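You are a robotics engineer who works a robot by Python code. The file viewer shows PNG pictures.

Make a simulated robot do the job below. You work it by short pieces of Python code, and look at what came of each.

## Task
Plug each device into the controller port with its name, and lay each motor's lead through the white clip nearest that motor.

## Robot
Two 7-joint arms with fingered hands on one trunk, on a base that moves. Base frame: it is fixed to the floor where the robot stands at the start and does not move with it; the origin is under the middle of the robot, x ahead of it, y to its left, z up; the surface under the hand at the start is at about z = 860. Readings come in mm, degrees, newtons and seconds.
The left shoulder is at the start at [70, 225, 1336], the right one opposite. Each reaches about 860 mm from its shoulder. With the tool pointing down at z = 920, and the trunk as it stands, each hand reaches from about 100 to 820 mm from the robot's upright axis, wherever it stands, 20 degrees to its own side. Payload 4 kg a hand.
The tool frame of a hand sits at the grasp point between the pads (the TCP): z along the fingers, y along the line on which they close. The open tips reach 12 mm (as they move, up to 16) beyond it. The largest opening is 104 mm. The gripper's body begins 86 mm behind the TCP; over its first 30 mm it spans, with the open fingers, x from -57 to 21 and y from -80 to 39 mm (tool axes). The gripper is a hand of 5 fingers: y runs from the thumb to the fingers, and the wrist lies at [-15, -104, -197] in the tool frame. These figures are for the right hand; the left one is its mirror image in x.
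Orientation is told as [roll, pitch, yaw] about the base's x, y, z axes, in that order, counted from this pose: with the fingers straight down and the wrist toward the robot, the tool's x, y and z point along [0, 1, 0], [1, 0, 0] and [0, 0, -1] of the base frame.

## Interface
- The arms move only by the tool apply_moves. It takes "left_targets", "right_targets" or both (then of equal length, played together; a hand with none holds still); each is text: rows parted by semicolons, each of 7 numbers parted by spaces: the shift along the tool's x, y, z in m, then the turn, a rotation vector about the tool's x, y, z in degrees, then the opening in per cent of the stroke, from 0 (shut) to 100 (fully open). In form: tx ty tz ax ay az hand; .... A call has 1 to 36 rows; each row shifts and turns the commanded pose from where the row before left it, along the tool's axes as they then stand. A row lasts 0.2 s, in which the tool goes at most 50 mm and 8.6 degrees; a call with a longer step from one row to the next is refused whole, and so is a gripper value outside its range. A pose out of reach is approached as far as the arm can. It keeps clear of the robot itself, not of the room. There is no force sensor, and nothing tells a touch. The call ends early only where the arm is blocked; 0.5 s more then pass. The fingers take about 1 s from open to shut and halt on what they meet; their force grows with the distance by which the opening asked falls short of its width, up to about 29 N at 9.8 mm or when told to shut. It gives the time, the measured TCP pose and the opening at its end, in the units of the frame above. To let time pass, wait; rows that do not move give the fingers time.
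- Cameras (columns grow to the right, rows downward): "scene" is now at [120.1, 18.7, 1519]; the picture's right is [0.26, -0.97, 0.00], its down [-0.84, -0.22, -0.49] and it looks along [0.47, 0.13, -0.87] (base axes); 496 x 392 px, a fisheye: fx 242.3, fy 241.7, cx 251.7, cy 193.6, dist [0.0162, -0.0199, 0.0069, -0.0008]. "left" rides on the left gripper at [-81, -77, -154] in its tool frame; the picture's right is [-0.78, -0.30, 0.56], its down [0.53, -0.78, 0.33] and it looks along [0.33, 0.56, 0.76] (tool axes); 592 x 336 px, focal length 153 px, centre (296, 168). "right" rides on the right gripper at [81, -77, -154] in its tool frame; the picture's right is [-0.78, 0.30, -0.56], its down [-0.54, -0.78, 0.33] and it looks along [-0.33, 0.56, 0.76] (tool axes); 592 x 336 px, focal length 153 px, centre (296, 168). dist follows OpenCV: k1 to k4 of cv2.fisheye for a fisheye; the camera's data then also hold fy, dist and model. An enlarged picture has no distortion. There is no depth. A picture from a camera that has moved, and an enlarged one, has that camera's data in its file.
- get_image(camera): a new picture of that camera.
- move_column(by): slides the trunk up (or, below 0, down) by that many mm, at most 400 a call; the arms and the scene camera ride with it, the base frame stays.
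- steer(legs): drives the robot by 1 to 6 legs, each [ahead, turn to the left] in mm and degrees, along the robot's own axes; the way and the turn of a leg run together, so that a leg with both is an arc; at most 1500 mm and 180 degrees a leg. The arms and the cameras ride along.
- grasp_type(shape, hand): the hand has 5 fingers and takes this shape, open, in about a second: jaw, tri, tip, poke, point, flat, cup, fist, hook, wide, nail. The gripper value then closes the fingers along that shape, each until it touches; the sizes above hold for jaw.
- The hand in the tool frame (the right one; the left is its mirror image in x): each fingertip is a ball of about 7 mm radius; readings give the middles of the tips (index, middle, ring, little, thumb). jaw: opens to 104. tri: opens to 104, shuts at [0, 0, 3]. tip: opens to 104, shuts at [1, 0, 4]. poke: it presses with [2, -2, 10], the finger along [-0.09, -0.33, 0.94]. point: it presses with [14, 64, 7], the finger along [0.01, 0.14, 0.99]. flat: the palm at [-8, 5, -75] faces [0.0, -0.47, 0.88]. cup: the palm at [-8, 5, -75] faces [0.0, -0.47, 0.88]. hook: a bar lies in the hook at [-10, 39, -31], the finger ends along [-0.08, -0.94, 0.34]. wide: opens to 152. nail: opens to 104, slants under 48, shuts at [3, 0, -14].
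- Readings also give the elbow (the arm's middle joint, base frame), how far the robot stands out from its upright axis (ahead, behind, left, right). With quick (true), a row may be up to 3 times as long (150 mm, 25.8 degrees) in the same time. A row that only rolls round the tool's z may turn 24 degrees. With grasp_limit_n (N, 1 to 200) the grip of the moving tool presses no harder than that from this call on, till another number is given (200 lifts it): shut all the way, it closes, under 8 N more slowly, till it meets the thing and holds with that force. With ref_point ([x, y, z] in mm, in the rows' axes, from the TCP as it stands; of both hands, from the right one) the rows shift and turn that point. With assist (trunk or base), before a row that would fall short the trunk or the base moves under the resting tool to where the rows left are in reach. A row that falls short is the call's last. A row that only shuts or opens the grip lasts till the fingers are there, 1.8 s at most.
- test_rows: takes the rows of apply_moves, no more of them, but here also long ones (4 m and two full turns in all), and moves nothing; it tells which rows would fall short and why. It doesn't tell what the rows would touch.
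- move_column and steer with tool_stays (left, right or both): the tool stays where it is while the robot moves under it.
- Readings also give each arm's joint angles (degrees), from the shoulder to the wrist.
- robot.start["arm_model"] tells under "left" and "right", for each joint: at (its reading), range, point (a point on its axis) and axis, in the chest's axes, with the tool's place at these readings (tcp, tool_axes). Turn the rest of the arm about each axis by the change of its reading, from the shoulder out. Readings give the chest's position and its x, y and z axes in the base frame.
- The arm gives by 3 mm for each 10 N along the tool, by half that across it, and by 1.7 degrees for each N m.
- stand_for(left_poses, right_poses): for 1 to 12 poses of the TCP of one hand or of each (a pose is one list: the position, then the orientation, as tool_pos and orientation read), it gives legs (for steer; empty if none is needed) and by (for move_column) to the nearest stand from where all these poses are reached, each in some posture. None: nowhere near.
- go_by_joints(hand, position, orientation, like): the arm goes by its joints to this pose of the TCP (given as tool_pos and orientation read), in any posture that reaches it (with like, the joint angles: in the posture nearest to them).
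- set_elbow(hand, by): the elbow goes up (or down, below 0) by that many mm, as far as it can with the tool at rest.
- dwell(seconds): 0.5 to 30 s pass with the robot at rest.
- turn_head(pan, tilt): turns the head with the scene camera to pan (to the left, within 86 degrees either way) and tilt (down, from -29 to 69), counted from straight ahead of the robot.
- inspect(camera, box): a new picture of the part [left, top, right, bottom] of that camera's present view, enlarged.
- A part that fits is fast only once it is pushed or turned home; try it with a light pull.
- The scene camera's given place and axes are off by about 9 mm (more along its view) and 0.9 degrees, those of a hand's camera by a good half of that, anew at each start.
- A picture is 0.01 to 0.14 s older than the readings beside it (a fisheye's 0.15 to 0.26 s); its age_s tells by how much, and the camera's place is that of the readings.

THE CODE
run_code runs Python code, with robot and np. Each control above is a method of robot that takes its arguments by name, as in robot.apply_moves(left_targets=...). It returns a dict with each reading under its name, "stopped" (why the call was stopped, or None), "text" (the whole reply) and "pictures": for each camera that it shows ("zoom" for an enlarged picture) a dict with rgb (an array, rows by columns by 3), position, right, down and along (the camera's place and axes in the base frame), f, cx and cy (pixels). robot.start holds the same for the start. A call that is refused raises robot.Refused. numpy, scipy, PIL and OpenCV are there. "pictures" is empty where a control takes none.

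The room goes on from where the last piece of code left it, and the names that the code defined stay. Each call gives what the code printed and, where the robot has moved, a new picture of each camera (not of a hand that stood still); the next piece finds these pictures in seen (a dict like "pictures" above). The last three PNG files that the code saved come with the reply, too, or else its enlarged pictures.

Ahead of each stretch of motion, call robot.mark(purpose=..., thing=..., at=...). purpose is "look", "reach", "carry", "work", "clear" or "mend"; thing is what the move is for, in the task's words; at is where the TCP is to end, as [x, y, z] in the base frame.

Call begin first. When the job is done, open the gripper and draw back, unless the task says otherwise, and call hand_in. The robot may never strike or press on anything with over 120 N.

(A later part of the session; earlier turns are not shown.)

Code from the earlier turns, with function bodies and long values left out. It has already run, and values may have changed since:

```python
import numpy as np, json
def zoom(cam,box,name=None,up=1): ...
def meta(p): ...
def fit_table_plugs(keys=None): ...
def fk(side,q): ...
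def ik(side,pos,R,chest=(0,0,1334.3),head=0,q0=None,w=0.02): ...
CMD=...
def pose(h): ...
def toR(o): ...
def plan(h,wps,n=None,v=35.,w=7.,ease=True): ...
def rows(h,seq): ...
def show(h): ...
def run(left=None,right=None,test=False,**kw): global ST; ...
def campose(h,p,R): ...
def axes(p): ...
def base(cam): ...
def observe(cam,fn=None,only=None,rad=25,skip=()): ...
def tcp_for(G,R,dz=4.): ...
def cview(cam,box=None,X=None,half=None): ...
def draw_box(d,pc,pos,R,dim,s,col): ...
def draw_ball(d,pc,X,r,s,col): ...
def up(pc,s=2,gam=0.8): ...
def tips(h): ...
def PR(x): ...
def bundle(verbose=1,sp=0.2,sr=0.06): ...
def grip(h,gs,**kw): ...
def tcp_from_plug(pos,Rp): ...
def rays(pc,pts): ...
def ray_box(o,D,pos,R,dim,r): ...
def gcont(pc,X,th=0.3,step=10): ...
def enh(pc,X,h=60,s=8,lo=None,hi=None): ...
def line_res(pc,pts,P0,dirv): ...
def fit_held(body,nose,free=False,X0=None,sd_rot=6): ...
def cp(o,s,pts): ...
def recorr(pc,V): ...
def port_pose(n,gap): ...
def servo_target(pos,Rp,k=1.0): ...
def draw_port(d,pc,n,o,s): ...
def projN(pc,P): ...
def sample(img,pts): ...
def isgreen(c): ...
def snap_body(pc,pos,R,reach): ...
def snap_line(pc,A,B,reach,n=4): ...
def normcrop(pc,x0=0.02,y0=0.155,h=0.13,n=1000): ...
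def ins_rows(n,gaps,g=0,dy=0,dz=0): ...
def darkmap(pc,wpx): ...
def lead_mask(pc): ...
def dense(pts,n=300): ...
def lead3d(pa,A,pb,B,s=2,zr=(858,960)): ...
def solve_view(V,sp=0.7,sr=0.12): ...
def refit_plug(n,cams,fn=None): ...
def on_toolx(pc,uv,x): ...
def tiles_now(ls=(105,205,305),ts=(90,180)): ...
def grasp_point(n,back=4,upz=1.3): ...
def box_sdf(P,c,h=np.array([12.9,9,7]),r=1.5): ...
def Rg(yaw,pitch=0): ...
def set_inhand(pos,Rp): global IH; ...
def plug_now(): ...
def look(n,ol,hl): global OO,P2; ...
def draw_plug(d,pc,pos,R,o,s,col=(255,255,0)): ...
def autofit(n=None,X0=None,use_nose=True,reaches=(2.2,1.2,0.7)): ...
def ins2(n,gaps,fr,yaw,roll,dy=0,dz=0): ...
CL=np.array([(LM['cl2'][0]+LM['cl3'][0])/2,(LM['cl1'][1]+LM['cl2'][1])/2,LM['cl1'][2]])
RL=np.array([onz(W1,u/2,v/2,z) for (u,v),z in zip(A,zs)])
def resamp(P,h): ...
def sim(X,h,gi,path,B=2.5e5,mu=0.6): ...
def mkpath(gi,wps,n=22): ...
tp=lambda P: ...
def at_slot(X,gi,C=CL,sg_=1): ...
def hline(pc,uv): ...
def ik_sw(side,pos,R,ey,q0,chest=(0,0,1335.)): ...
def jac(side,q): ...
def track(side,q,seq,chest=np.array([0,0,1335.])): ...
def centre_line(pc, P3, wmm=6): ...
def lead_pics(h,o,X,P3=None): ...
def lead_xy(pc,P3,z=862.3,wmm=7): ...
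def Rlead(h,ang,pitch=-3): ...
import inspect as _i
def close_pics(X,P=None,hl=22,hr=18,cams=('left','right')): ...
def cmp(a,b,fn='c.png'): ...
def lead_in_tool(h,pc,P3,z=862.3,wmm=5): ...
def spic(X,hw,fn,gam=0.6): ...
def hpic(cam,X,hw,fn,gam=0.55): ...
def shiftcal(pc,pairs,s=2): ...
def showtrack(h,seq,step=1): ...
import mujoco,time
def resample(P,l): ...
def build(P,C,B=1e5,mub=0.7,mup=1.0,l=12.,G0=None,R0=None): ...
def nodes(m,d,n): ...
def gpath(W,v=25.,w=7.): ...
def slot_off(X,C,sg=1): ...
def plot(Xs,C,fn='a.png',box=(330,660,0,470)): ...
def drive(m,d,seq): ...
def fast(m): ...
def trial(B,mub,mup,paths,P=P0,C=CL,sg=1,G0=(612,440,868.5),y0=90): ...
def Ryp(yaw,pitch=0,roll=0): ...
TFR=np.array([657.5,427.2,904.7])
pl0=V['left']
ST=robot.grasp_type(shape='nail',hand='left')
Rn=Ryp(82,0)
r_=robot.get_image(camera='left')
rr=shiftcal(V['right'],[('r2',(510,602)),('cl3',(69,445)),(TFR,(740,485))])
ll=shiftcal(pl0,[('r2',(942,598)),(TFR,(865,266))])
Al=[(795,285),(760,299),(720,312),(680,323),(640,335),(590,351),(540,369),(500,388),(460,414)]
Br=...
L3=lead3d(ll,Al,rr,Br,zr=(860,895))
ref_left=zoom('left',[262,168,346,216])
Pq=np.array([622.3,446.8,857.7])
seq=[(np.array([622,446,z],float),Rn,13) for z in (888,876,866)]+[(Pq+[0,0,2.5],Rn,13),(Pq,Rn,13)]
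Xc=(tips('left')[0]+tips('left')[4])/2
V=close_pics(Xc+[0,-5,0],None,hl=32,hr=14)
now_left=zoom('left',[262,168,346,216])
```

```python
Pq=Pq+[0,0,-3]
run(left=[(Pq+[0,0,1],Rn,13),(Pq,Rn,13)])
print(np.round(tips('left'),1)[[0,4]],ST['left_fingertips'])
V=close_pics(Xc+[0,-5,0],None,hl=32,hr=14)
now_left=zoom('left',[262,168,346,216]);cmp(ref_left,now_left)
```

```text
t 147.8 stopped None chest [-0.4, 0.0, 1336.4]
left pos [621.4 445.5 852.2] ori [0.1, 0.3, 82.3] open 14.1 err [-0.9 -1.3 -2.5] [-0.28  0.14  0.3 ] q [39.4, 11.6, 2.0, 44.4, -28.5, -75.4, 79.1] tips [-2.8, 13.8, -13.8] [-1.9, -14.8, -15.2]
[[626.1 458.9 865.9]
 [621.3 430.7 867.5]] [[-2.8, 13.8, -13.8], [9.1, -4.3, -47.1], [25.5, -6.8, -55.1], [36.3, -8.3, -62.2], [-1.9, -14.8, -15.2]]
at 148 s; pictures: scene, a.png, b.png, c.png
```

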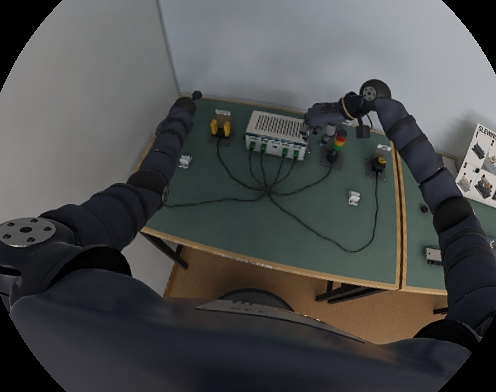

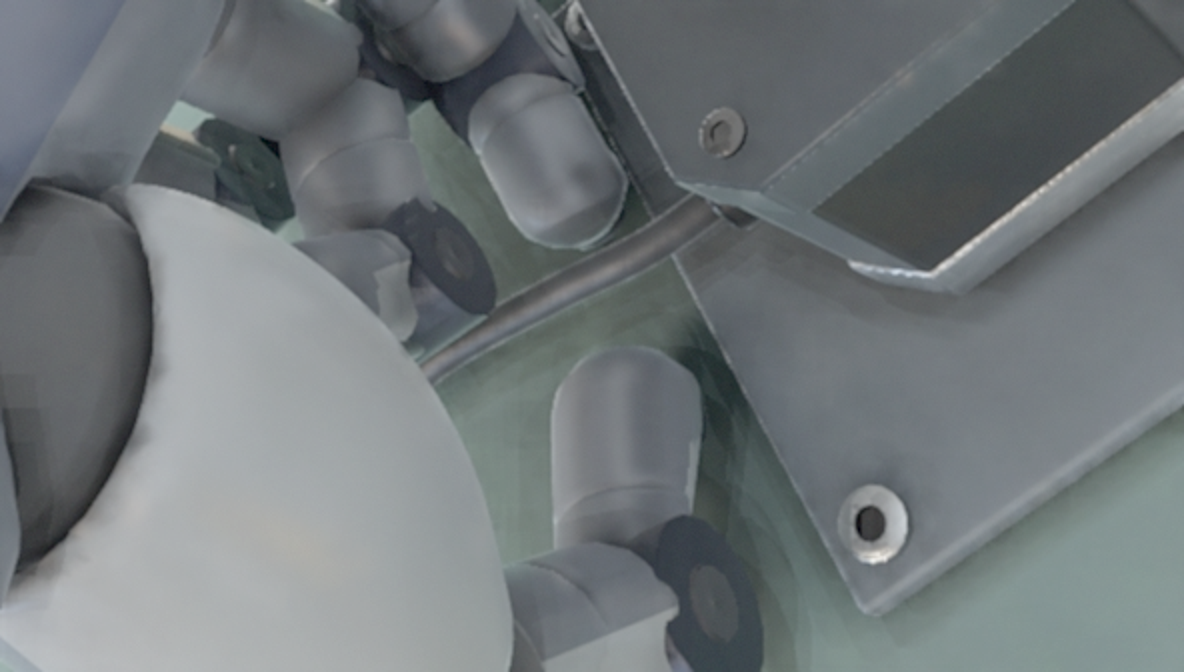

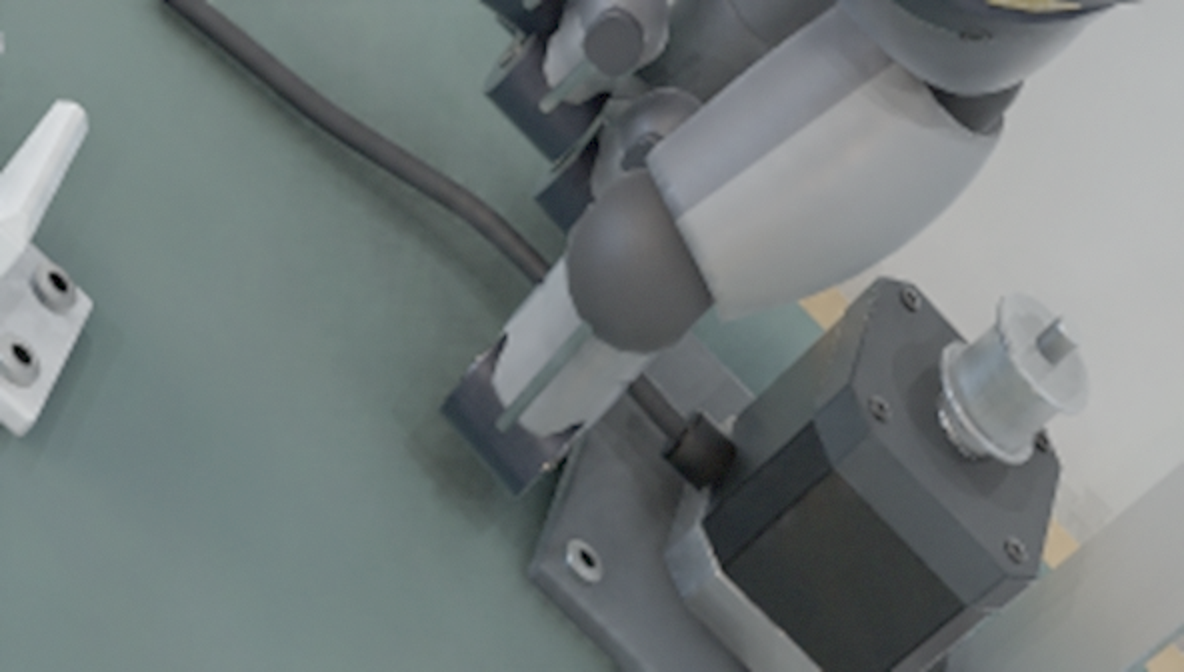

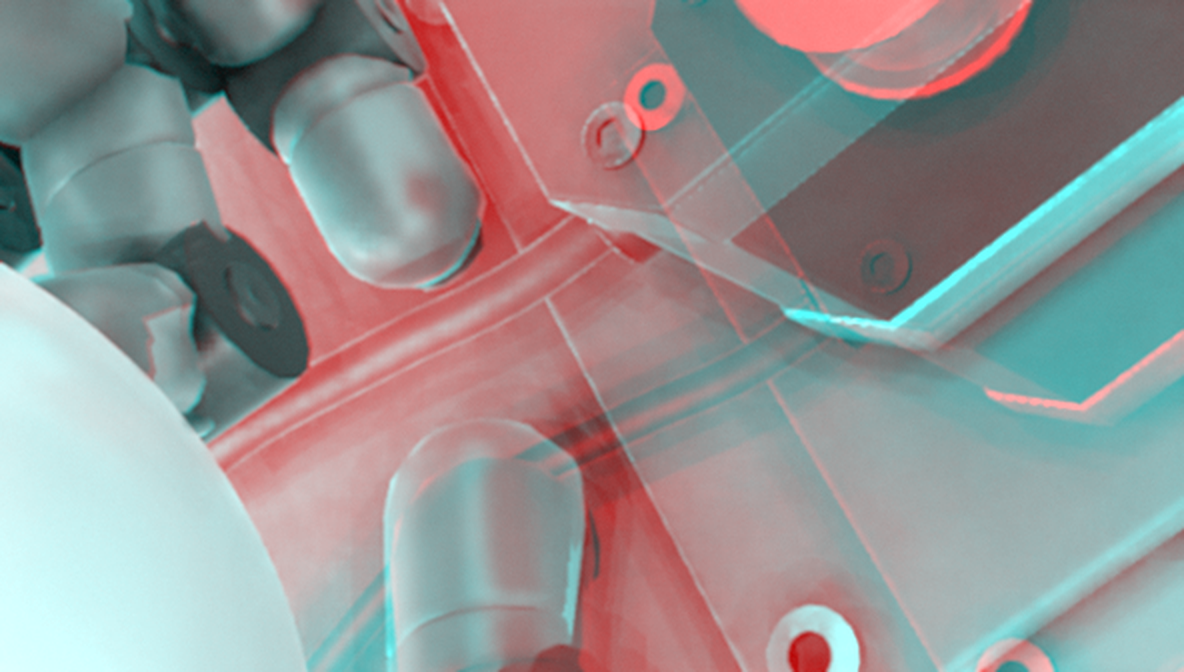

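```python
Pq=Pq+[0,0,-2]
run(left=[(Pq,Rn,13)])
print(np.round(tips('left'),1)[[0,4]],ST['left_fingertips'])
V=close_pics(Xc+[0,-5,0],None,hl=32,hr=14)
now_left=zoom('left',[262,168,346,216]);cmp(ref_left,now_left)
```

```text
t 148.4 stopped None chest [-1.0, 0.2, 1336.5]
left pos [621.7 445.7 851.8] ori [-0.1, 0.1, 82.3] open 14.3 err [-0.6 -1.1 -0.9] [-0.11 -0.09  0.3 ] q [39.6, 11.6, 2.0, 43.9, -28.6, -75.0, 79.4] tips [-2.8, 13.8, -13.8] [-1.9, -14.8, -15.2]
[[626.3 459.  865.6]
 [621.6 430.8 867. ]] [[-2.8, 13.8, -13.8], [9.1, -4.3, -47.1], [25.5, -6.8, -55.1], [36.3, -8.3, -62.2], [-1.9, -14.8, -15.2]]
at 148 s; pictures: scene, a.png, b.png, c.png
```

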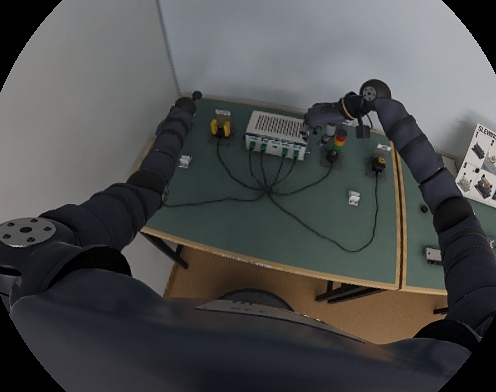

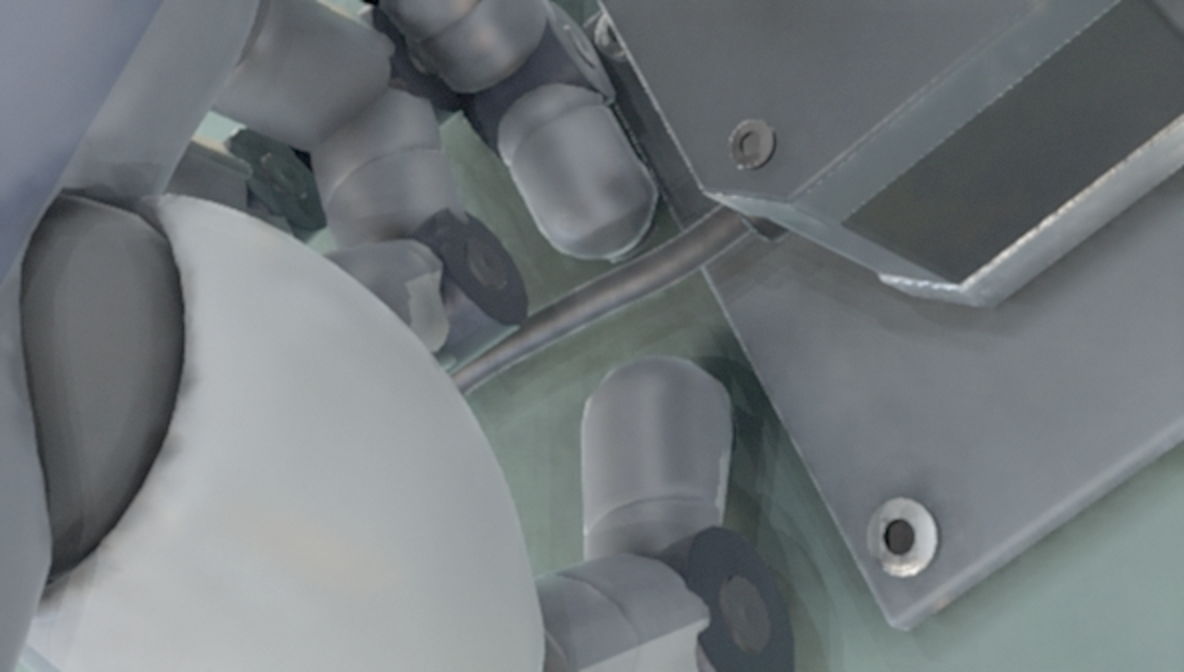

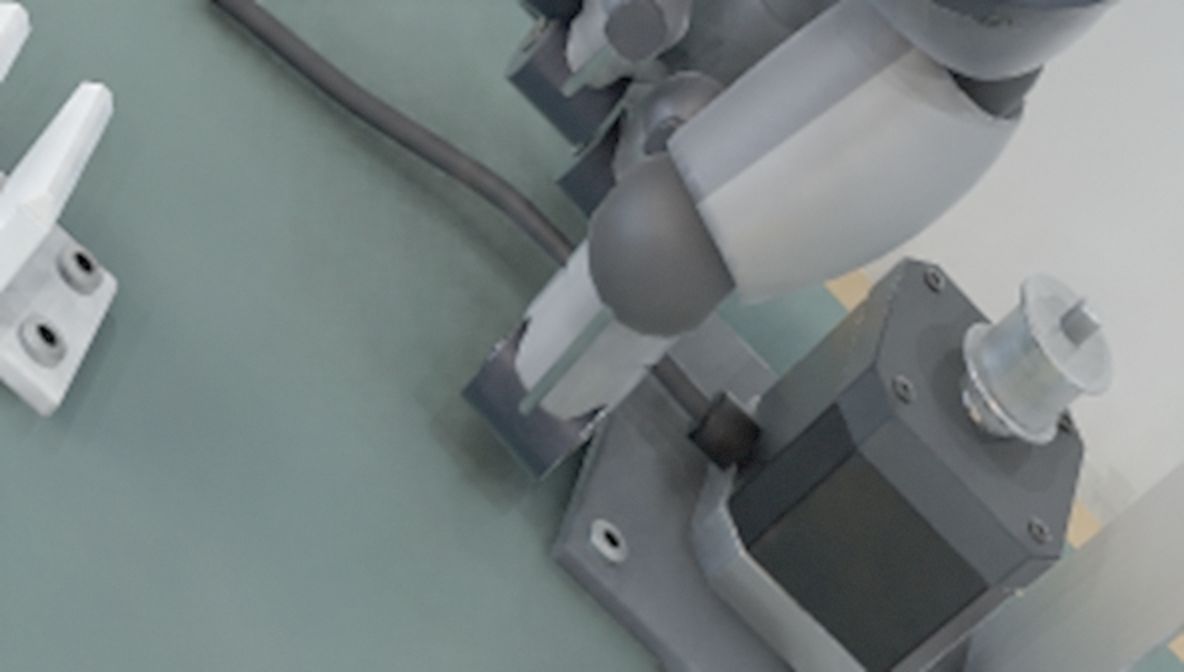

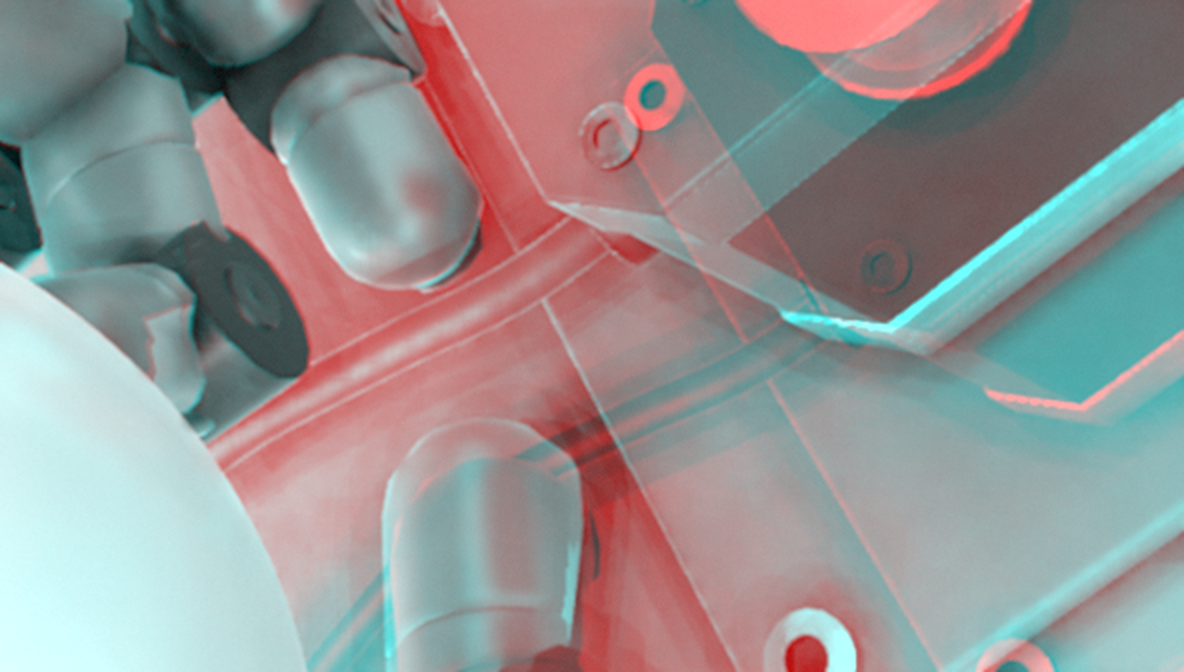

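```python
Pq=Pq+[0,0,1.3]
GR=0.4
run(left=[(Pq,Rn,6),(Pq,Rn,GR),(Pq,Rn,GR)],grasp_limit_n=2)
print(np.round(tips('left'),1)[[0,4]],ST['left_fingertips'])
V=close_pics(Xc+[0,-5,0],None,hl=32,hr=14)
now_left=zoom('left',[262,168,346,216]);im,d=up(now_left,2,0.55);im.save('c.png')
```

```text
t 149.7 stopped None chest [0.7, -0.1, 1336.3]
left pos [621.9 447.1 852.6] ori [0.0, 0.2, 82.3] open 13.1 err [-0.4  0.3 -1.4] [-0.2   0.03  0.3 ] q [39.5, 11.6, 2.0, 44.2, -28.5, -75.3, 79.1] tips [-2.8, 13.2, -13.5] [-1.7, -13.3, -15.2]
[[626.4 459.9 866.1]
 [621.8 433.7 867.8]] [[-2.8, 13.2, -13.5], [8.5, -4.6, -50.8], [25.5, -5.7, -59.3], [36.2, -8.1, -64.3], [-1.7, -13.3, -15.2]]
at 151 s; pictures: scene, a.png, b.png, c.png
```

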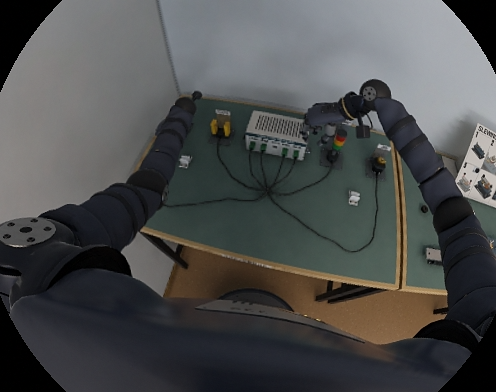

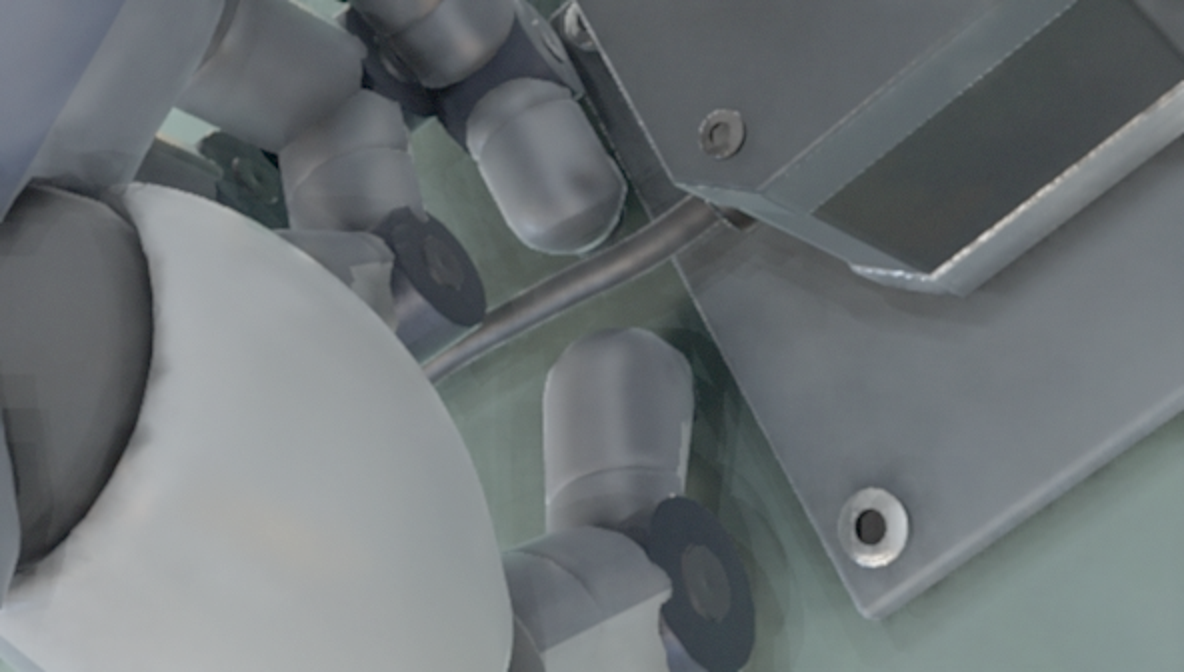

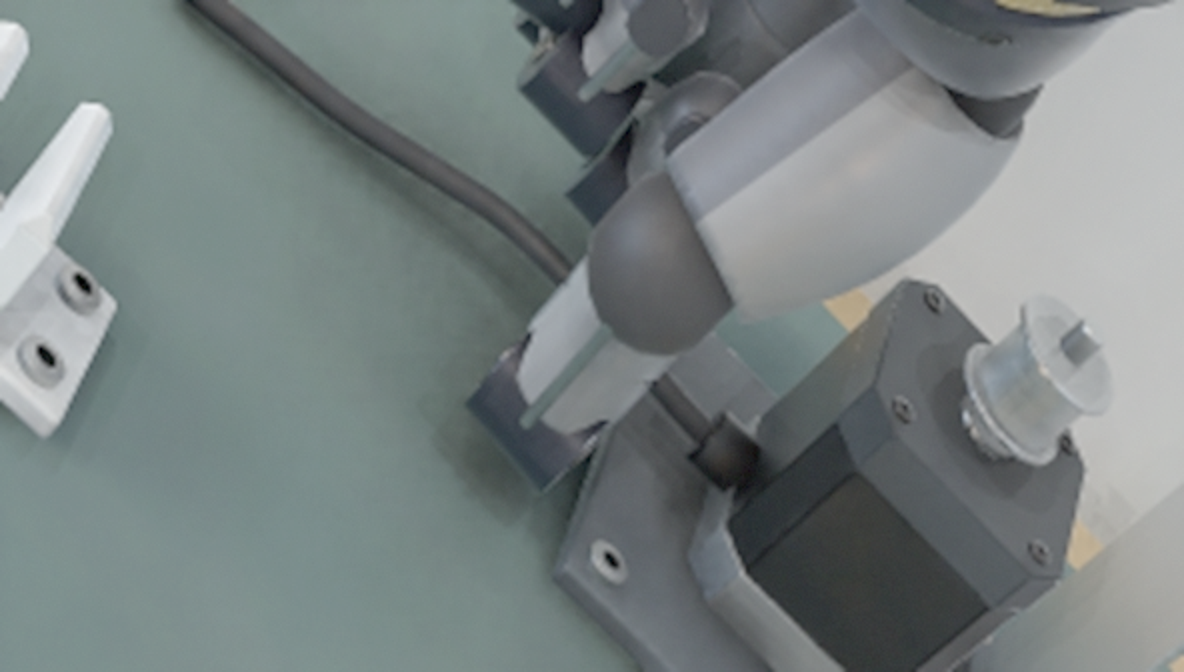

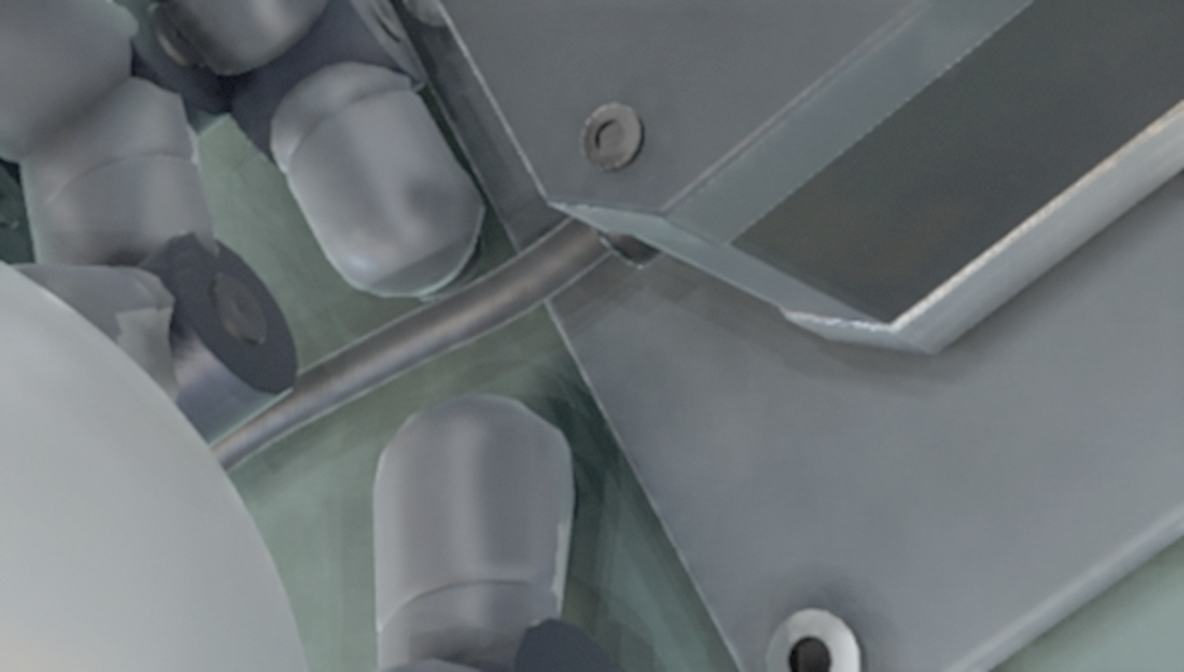

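```python
Pq=Pq+[0,0,2.0]
run(left=[(Pq,Rn,GR),(Pq,Rn,GR),(Pq,Rn,GR)],grasp_limit_n=2)
print(np.round(tips('left'),1)[[0,4]],ST['left_fingertips'])
V=close_pics(Xc+[0,-5,0],None,hl=32,hr=14)
now_left=zoom('left',[262,168,346,216]);im,d=up(now_left,2,0.55);im.save('c.png')
```

```text
t 153.9 stopped None chest [0.9, 0.1, 1336.4]
left pos [621.7 446.7 853.8] ori [0.1, 0.3, 82.2] open 7.1 err [-0.6 -0.1 -2.2] [-0.28  0.14  0.2 ] q [39.4, 11.6, 2.1, 44.6, -28.4, -75.6, 78.9] tips [-3.0, 10.7, -13.2] [-2.3, -9.4, -15.1]
[[626.2 457.  866.9]
 [622.7 437.1 868.9]] [[-3.0, 10.7, -13.2], [9.0, -4.3, -47.0], [24.6, -6.5, -56.1], [35.9, -7.9, -62.5], [-2.3, -9.4, -15.1]]
at 154 s; pictures: scene, left, a.png, b.png, c.png
```

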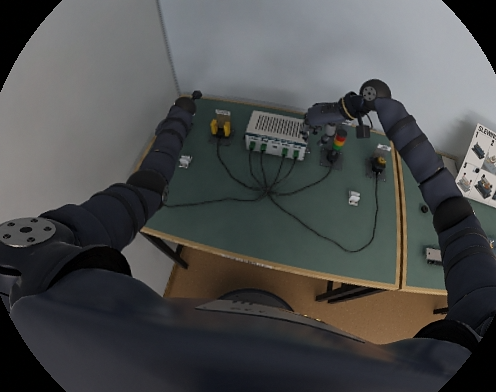

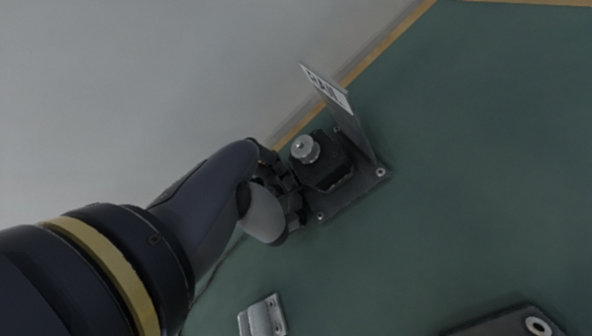

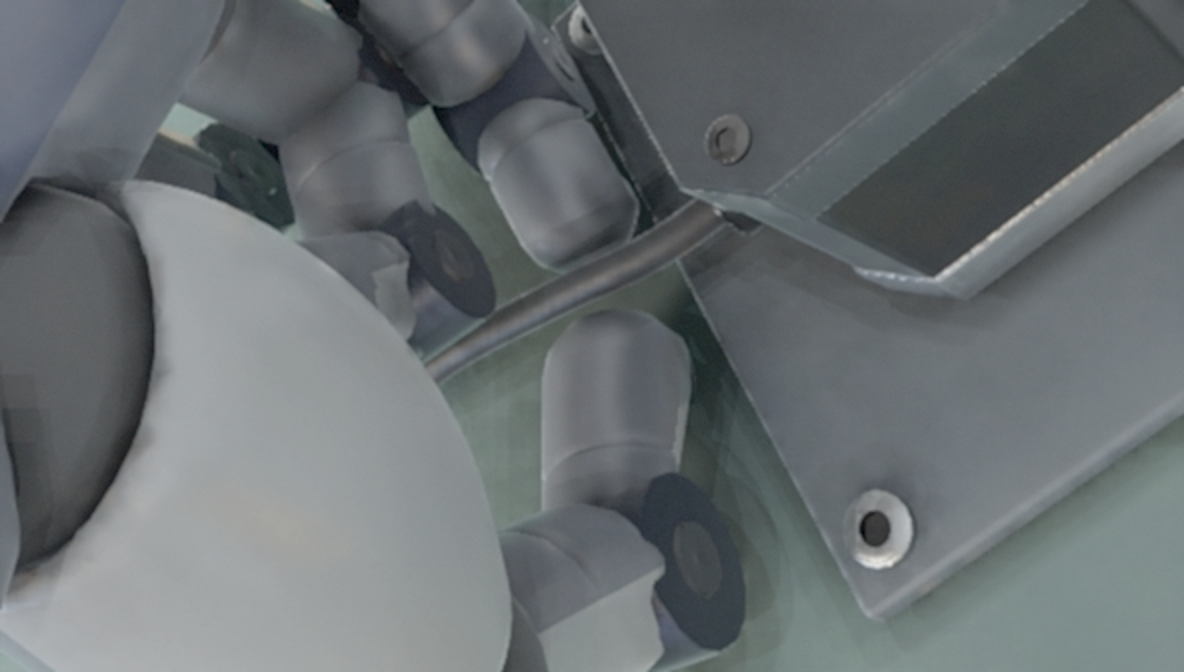

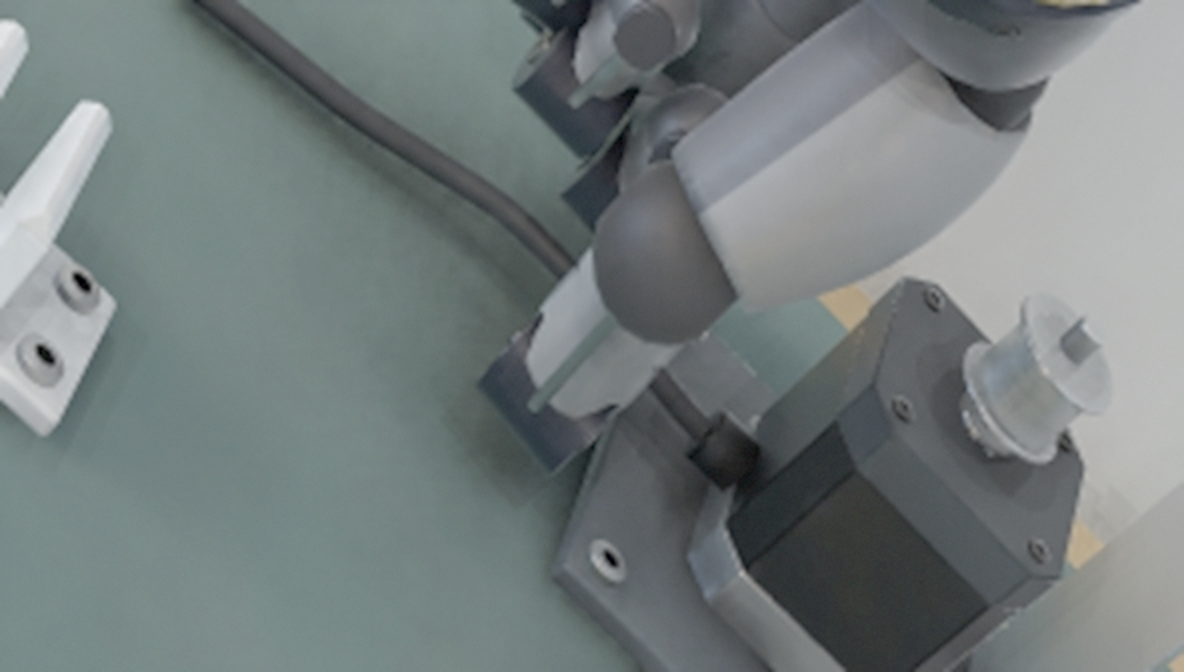

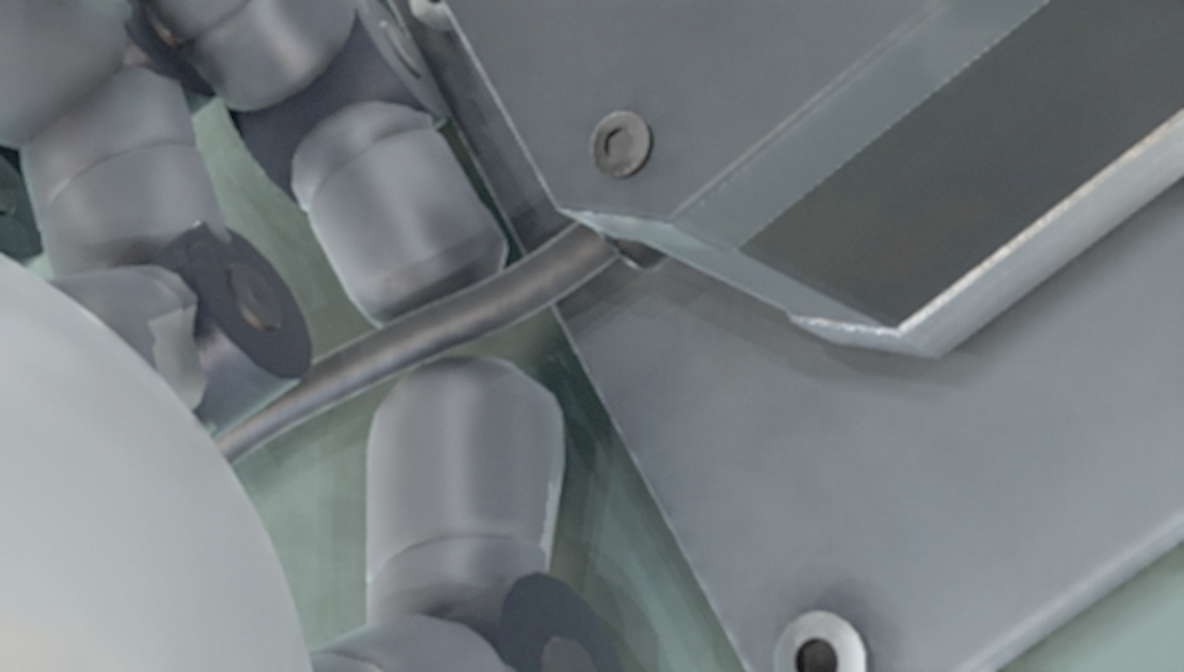

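```python
V=close_pics(Xc+[0,-5,0],None,hl=32,hr=14)
now_left=zoom('left',[262,168,346,216]);im,d=up(now_left,2,0.55);im.save('c.png')
```

```text
at 154 s; pictures: a.png, b.png, c.png
```

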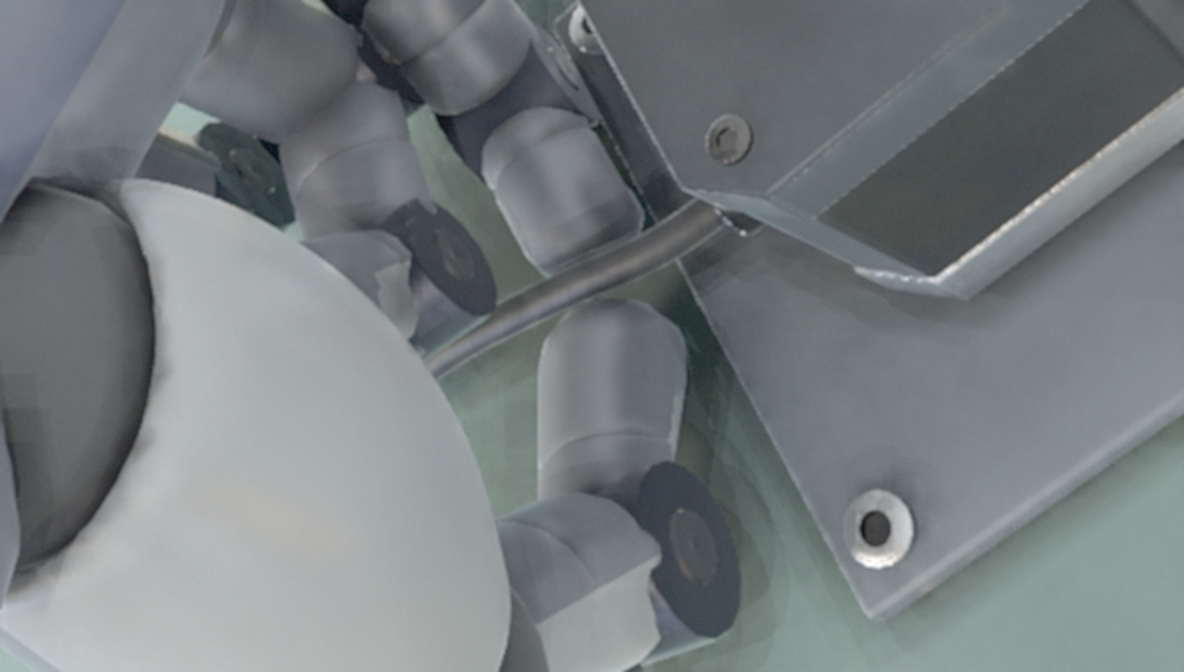

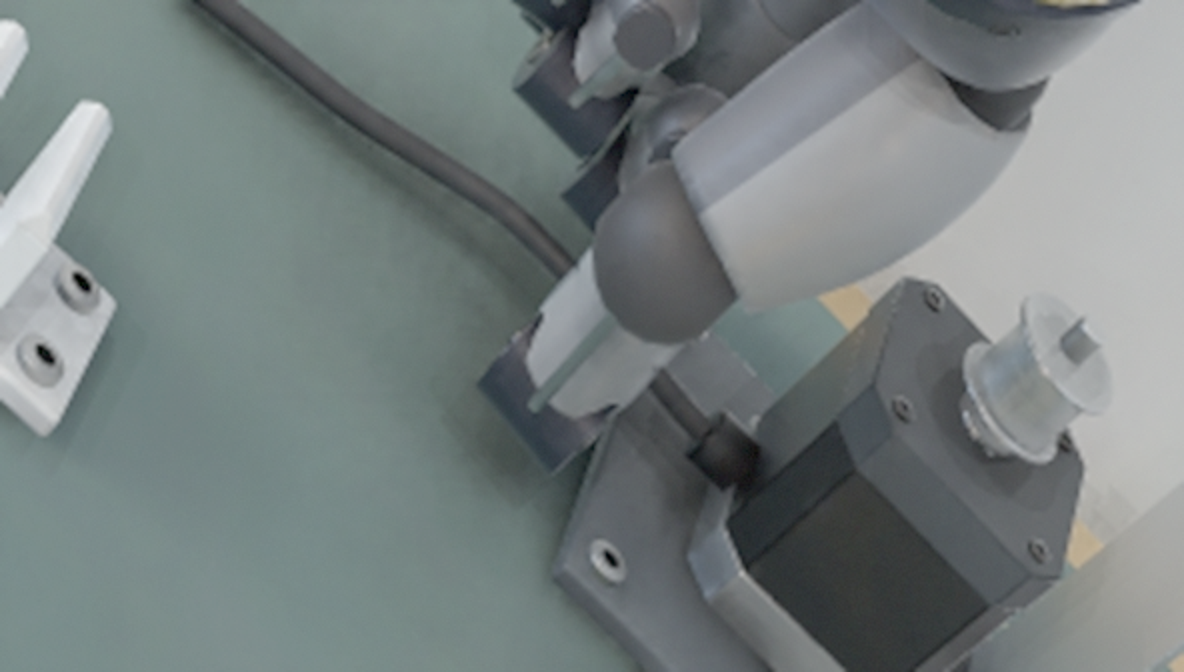

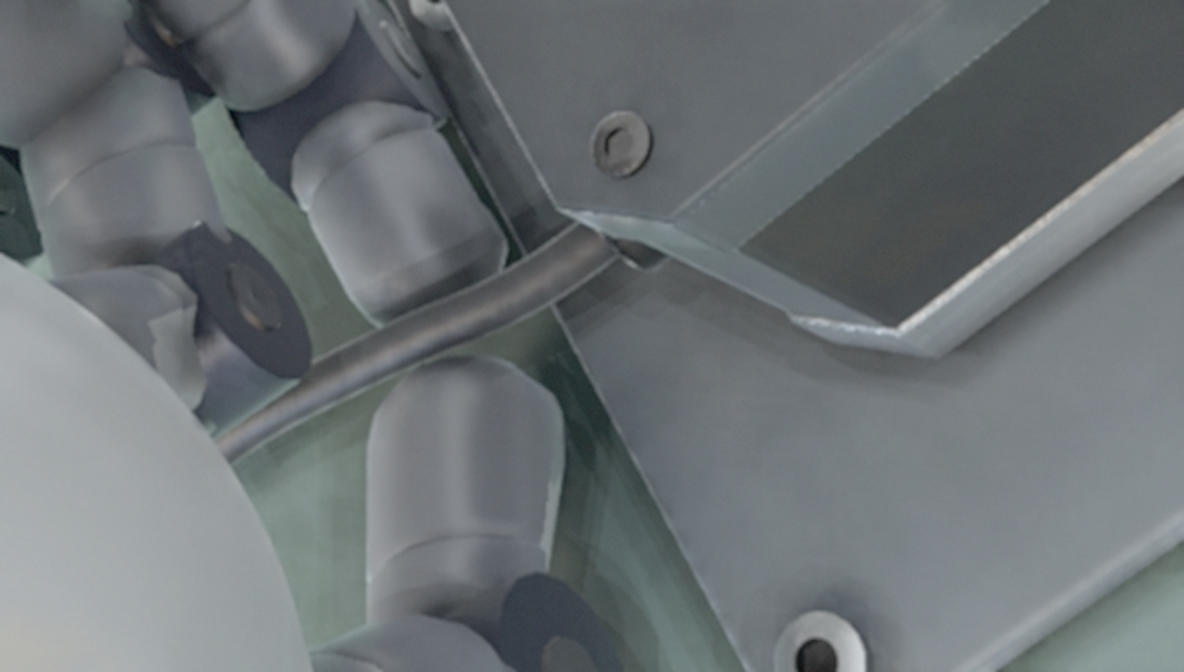

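```python
p0=CMD['left'][0].copy()
run(left=[(p0+np.array([-12,2.5,-0.3])*t,Rn,GR) for t in (0.15,0.35,0.55,0.75,0.9,1.0)])
print(np.round(tips('left'),1)[[0,4]],ST['left_fingertips'])
Xc=(tips('left')[0]+tips('left')[4])/2
V=close_pics(Xc+[0,-5,0],None,hl=32,hr=14)
now_left=zoom('left',[262,168,346,216]);im,d=up(now_left,2,0.55);im.save('c.png')
```

```text
t 155.8 stopped None chest [0.8, 0.1, 1336.4]
left pos [609.  448.7 852.1] ori [0.1, 0.3, 82.3] open 0.0 err [-1.3 -0.6 -3.6] [-0.28  0.14  0.3 ] q [36.3, 11.8, 2.7, 49.5, -27.9, -77.2, 77.8] tips [-5.6, 3.3, -13.2] [-3.6, -6.9, -15.4]
[[615.  451.3 865.3]
 [611.7 441.5 867.5]] [[-5.6, 3.3, -13.2], [9.0, -4.2, -51.1], [25.6, -6.0, -59.2], [37.2, -8.4, -64.4], [-3.6, -6.9, -15.4]]
at 156 s; pictures: scene, left, a.png, b.png, c.png
```

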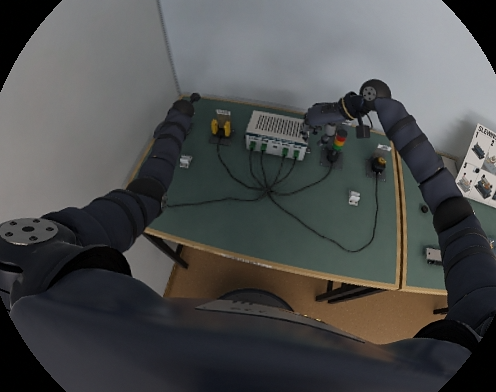

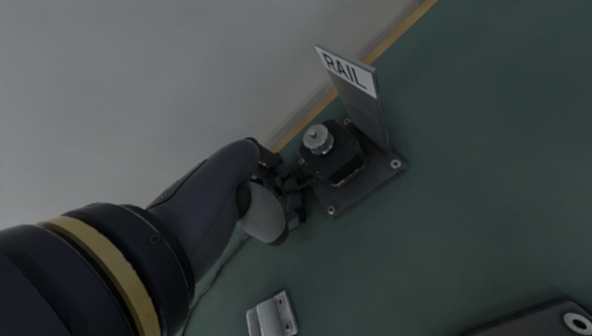

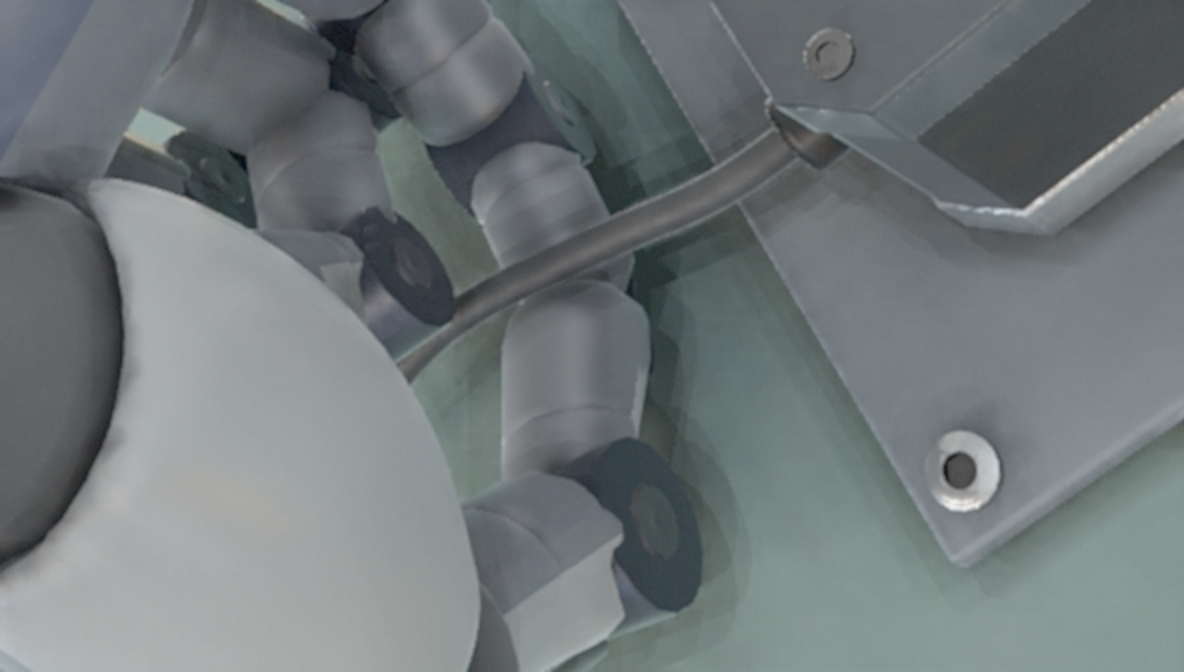

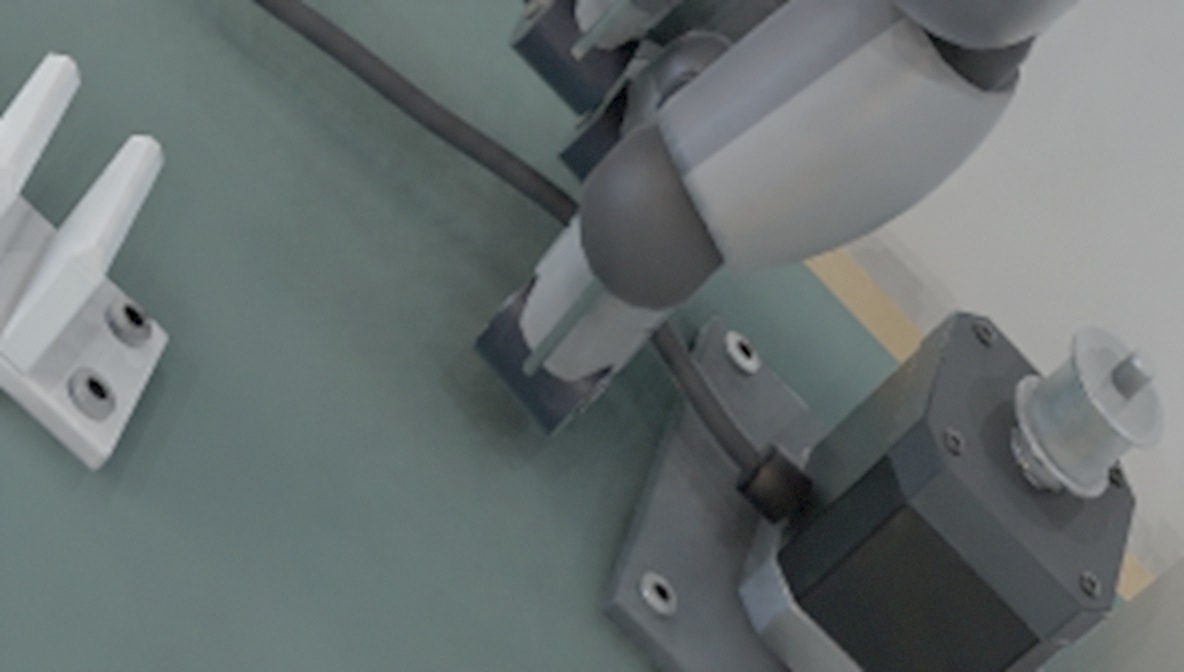

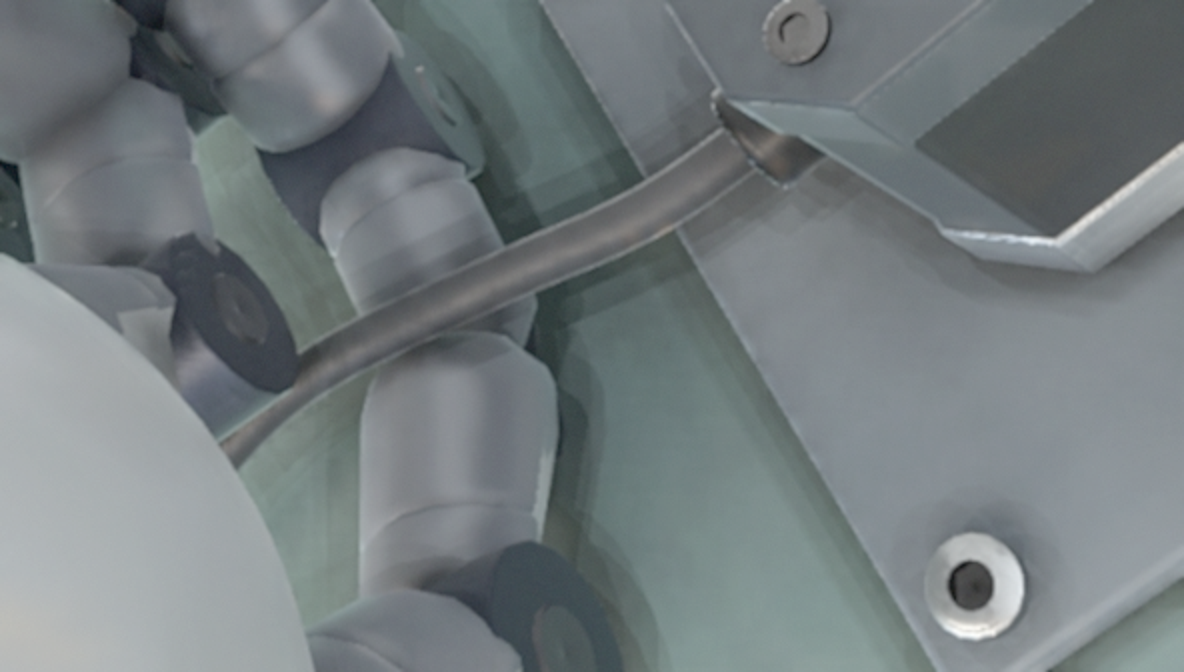

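```python
src=_i.getsource(build)
a=src.index("    fg=");b=src.index("    xml=f")
src=src[:a]+"""    caps=(((0,-5.5,-1),(0,-30,-5),7.5),((0,-30,-5),(0,-38,-38),9),((0,5.5,1),(0,21,-10),7),((0,21,-10),(0,29,-32),8))
    fg=''.join(f'<geom type="capsule" fromto="{" ".join(str(v/1e3) for v in p+q)}" size="{r/1e3}" contype="2" conaffinity="0" friction="{mup}" mass="0.25"/>' for p,q,r in caps)
"""+src[b:]
src=src.replace('armature="2e-7"/>','armature="2e-7" frictionloss="{k*FL}"/>')
FL=0.0
exec(src)
P0=np.array([[644.5,441.5,873],[630,443.5,873.5],[613,446.5,875.5],[592,451,871],[570,450,864],[544,445,862.3]]+[list(x) for x in RL[4:]]+[[450,115,862.3],[490,62,864],[545,40,878],[585,36,900],[600,36,905]],float)
G0=(613,446.5,867)
def mk(xo,yo,xf,yawf): return [[[*G0,82],[580,447,878,86],[520,442,886,95],[xo,yo,886,112]],[[xo,yo,886,112],[470,365,898,138],[xf,325,898,yawf]],[[xf,325,898,yawf],[xf,325,868,yawf]]]
t0=time.time();res=[]
for FL,pr_ in ((0,(1e5,0.7,1.0)),(0.1,(1e5,0.7,1.3)),(0.1,(2e5,0.5,1.3))):
    res.append(trial(*pr_,mk(435,425,530,155),P=P0,G0=G0,y0=82));print(time.time()-t0)
    if time.time()-t0>120: break
plot([r[-1] for r in res]+[r[0] for r in res],CL)
```

```text
100000.0 0.7 1.0 [[(3.5, 884), (2.5, 894), (-1.9, 903)], [(-1.6, 868), (-0.1, 873), (-0.2, 877)]]
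11.77409291267395
100000.0 0.7 1.3 [[(-11.7, 882), (-9.2, 893), (-7.7, 902)], [(-11.8, 881), (-9.3, 885), (-5.6, 886)]]
25.379783153533936
200000.0 0.5 1.3 [[(2.8, 883), (1.7, 893), (-2.7, 902)], [(2.1, 871), (2.3, 875), (1.1, 879)]]
34.47913575172424
at 156 s; pictures: a.png
```

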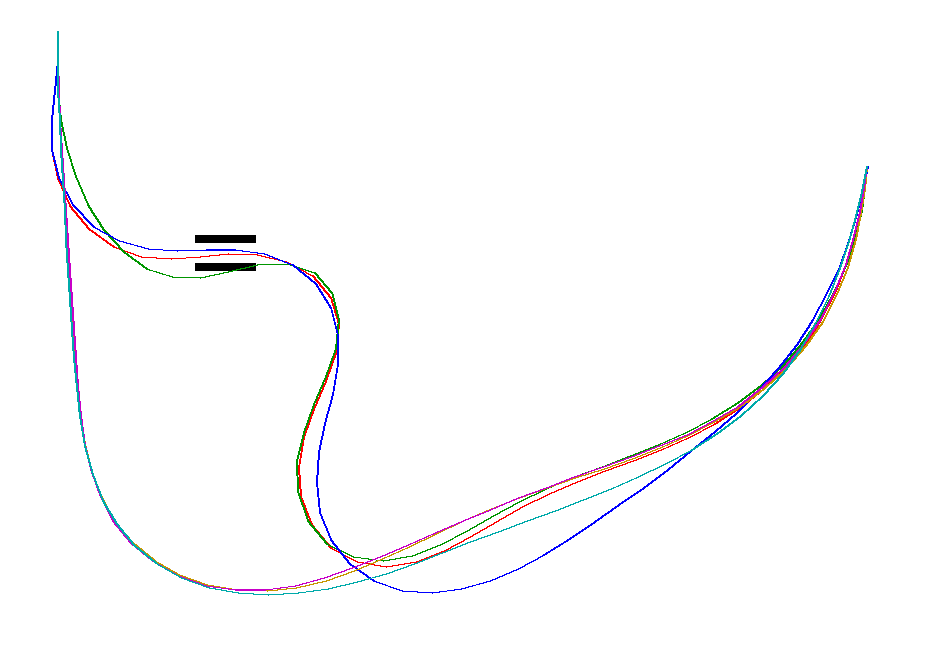

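```python
RG={'left':np.array([-4.5,-2,-14.3]),'right':np.array([4.5,-2,-14.3])}
def ring(h,G,yaw,pitch=0,roll=0):
    R=Ryp(yaw,pitch,roll);return (np.array(G,float)-R@RG[h]+[0,0,2.3],R,GR)
seq=plan('left',[ring('left',[590,447,879],84),ring('left',[525,443,887],95),ring('left',[437,426,887],112)],v=24,w=7)
seq=[(a,b,GR) for a,b,c in seq]
out=showtrack('left',seq,3);print(len(seq))
robot.mark(purpose='carry',thing='RAIL motor lead',at=[float(x) for x in seq[-1][0]])
run(left=seq)
print(np.round(tips('left'),1)[[0,4]],ST['left_fingertips'],ST['left_elbow'])
Xc=(tips('left')[0]+tips('left')[4])/2
V=close_pics(Xc+[0,0,0],None,hl=40,hr=36)
```

```text
0 [600. 449. 862.] [ 34.  12.   3.  55. -28. -80.  77.] el [ 267.  294. 1079.] wr [ 572.  348. 1059.]
3 [551. 448. 873.] [ 26.  11.   6.  69. -29. -90.  78.] el [ 230.  291. 1054.] wr [ 536.  343. 1070.]
6 [493. 441. 875.] [ 19.   9.   9.  81. -32. -99.  84.] el [ 194.  279. 1033.] wr [ 497.  335. 1072.]
9 [443. 429. 875.] [  13.    6.   11.   89.  -35. -105.   89.] el [ 165.  264. 1021.] wr [ 465.  326. 1072.]
10 [432. 426. 875.] [  12.    5.   12.   91.  -36. -107.   90.] el [ 158.  260. 1018.] wr [ 457.  324. 1072.]
11
t 158.4 stopped None chest [-0.6, 1.2, 1335.2]
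left pos [431.8 427.  873.9] ori [-0.1, 0.2, 112.1] open 0.0 err [-0.3  0.8 -1.1] [-0.15 -0.17  0.1 ] q [11.8, 6.3, 10.9, 90.7, -34.0, -107.3, 90.7] tips [-5.6, 3.3, -13.2] [-3.6, -6.9, -15.4]
[[435.7 432.2 887.1]
 [437.7 422.  889.3]] [[-5.6, 3.3, -13.2], [9.0, -4.2, -51.1], [25.6, -6.0, -59.2], [37.2, -8.4, -64.4], [-3.6, -6.9, -15.4]] [155.9, 265.1, 1018.1]
at 158 s; pictures: scene, left, a.png, b.png
```

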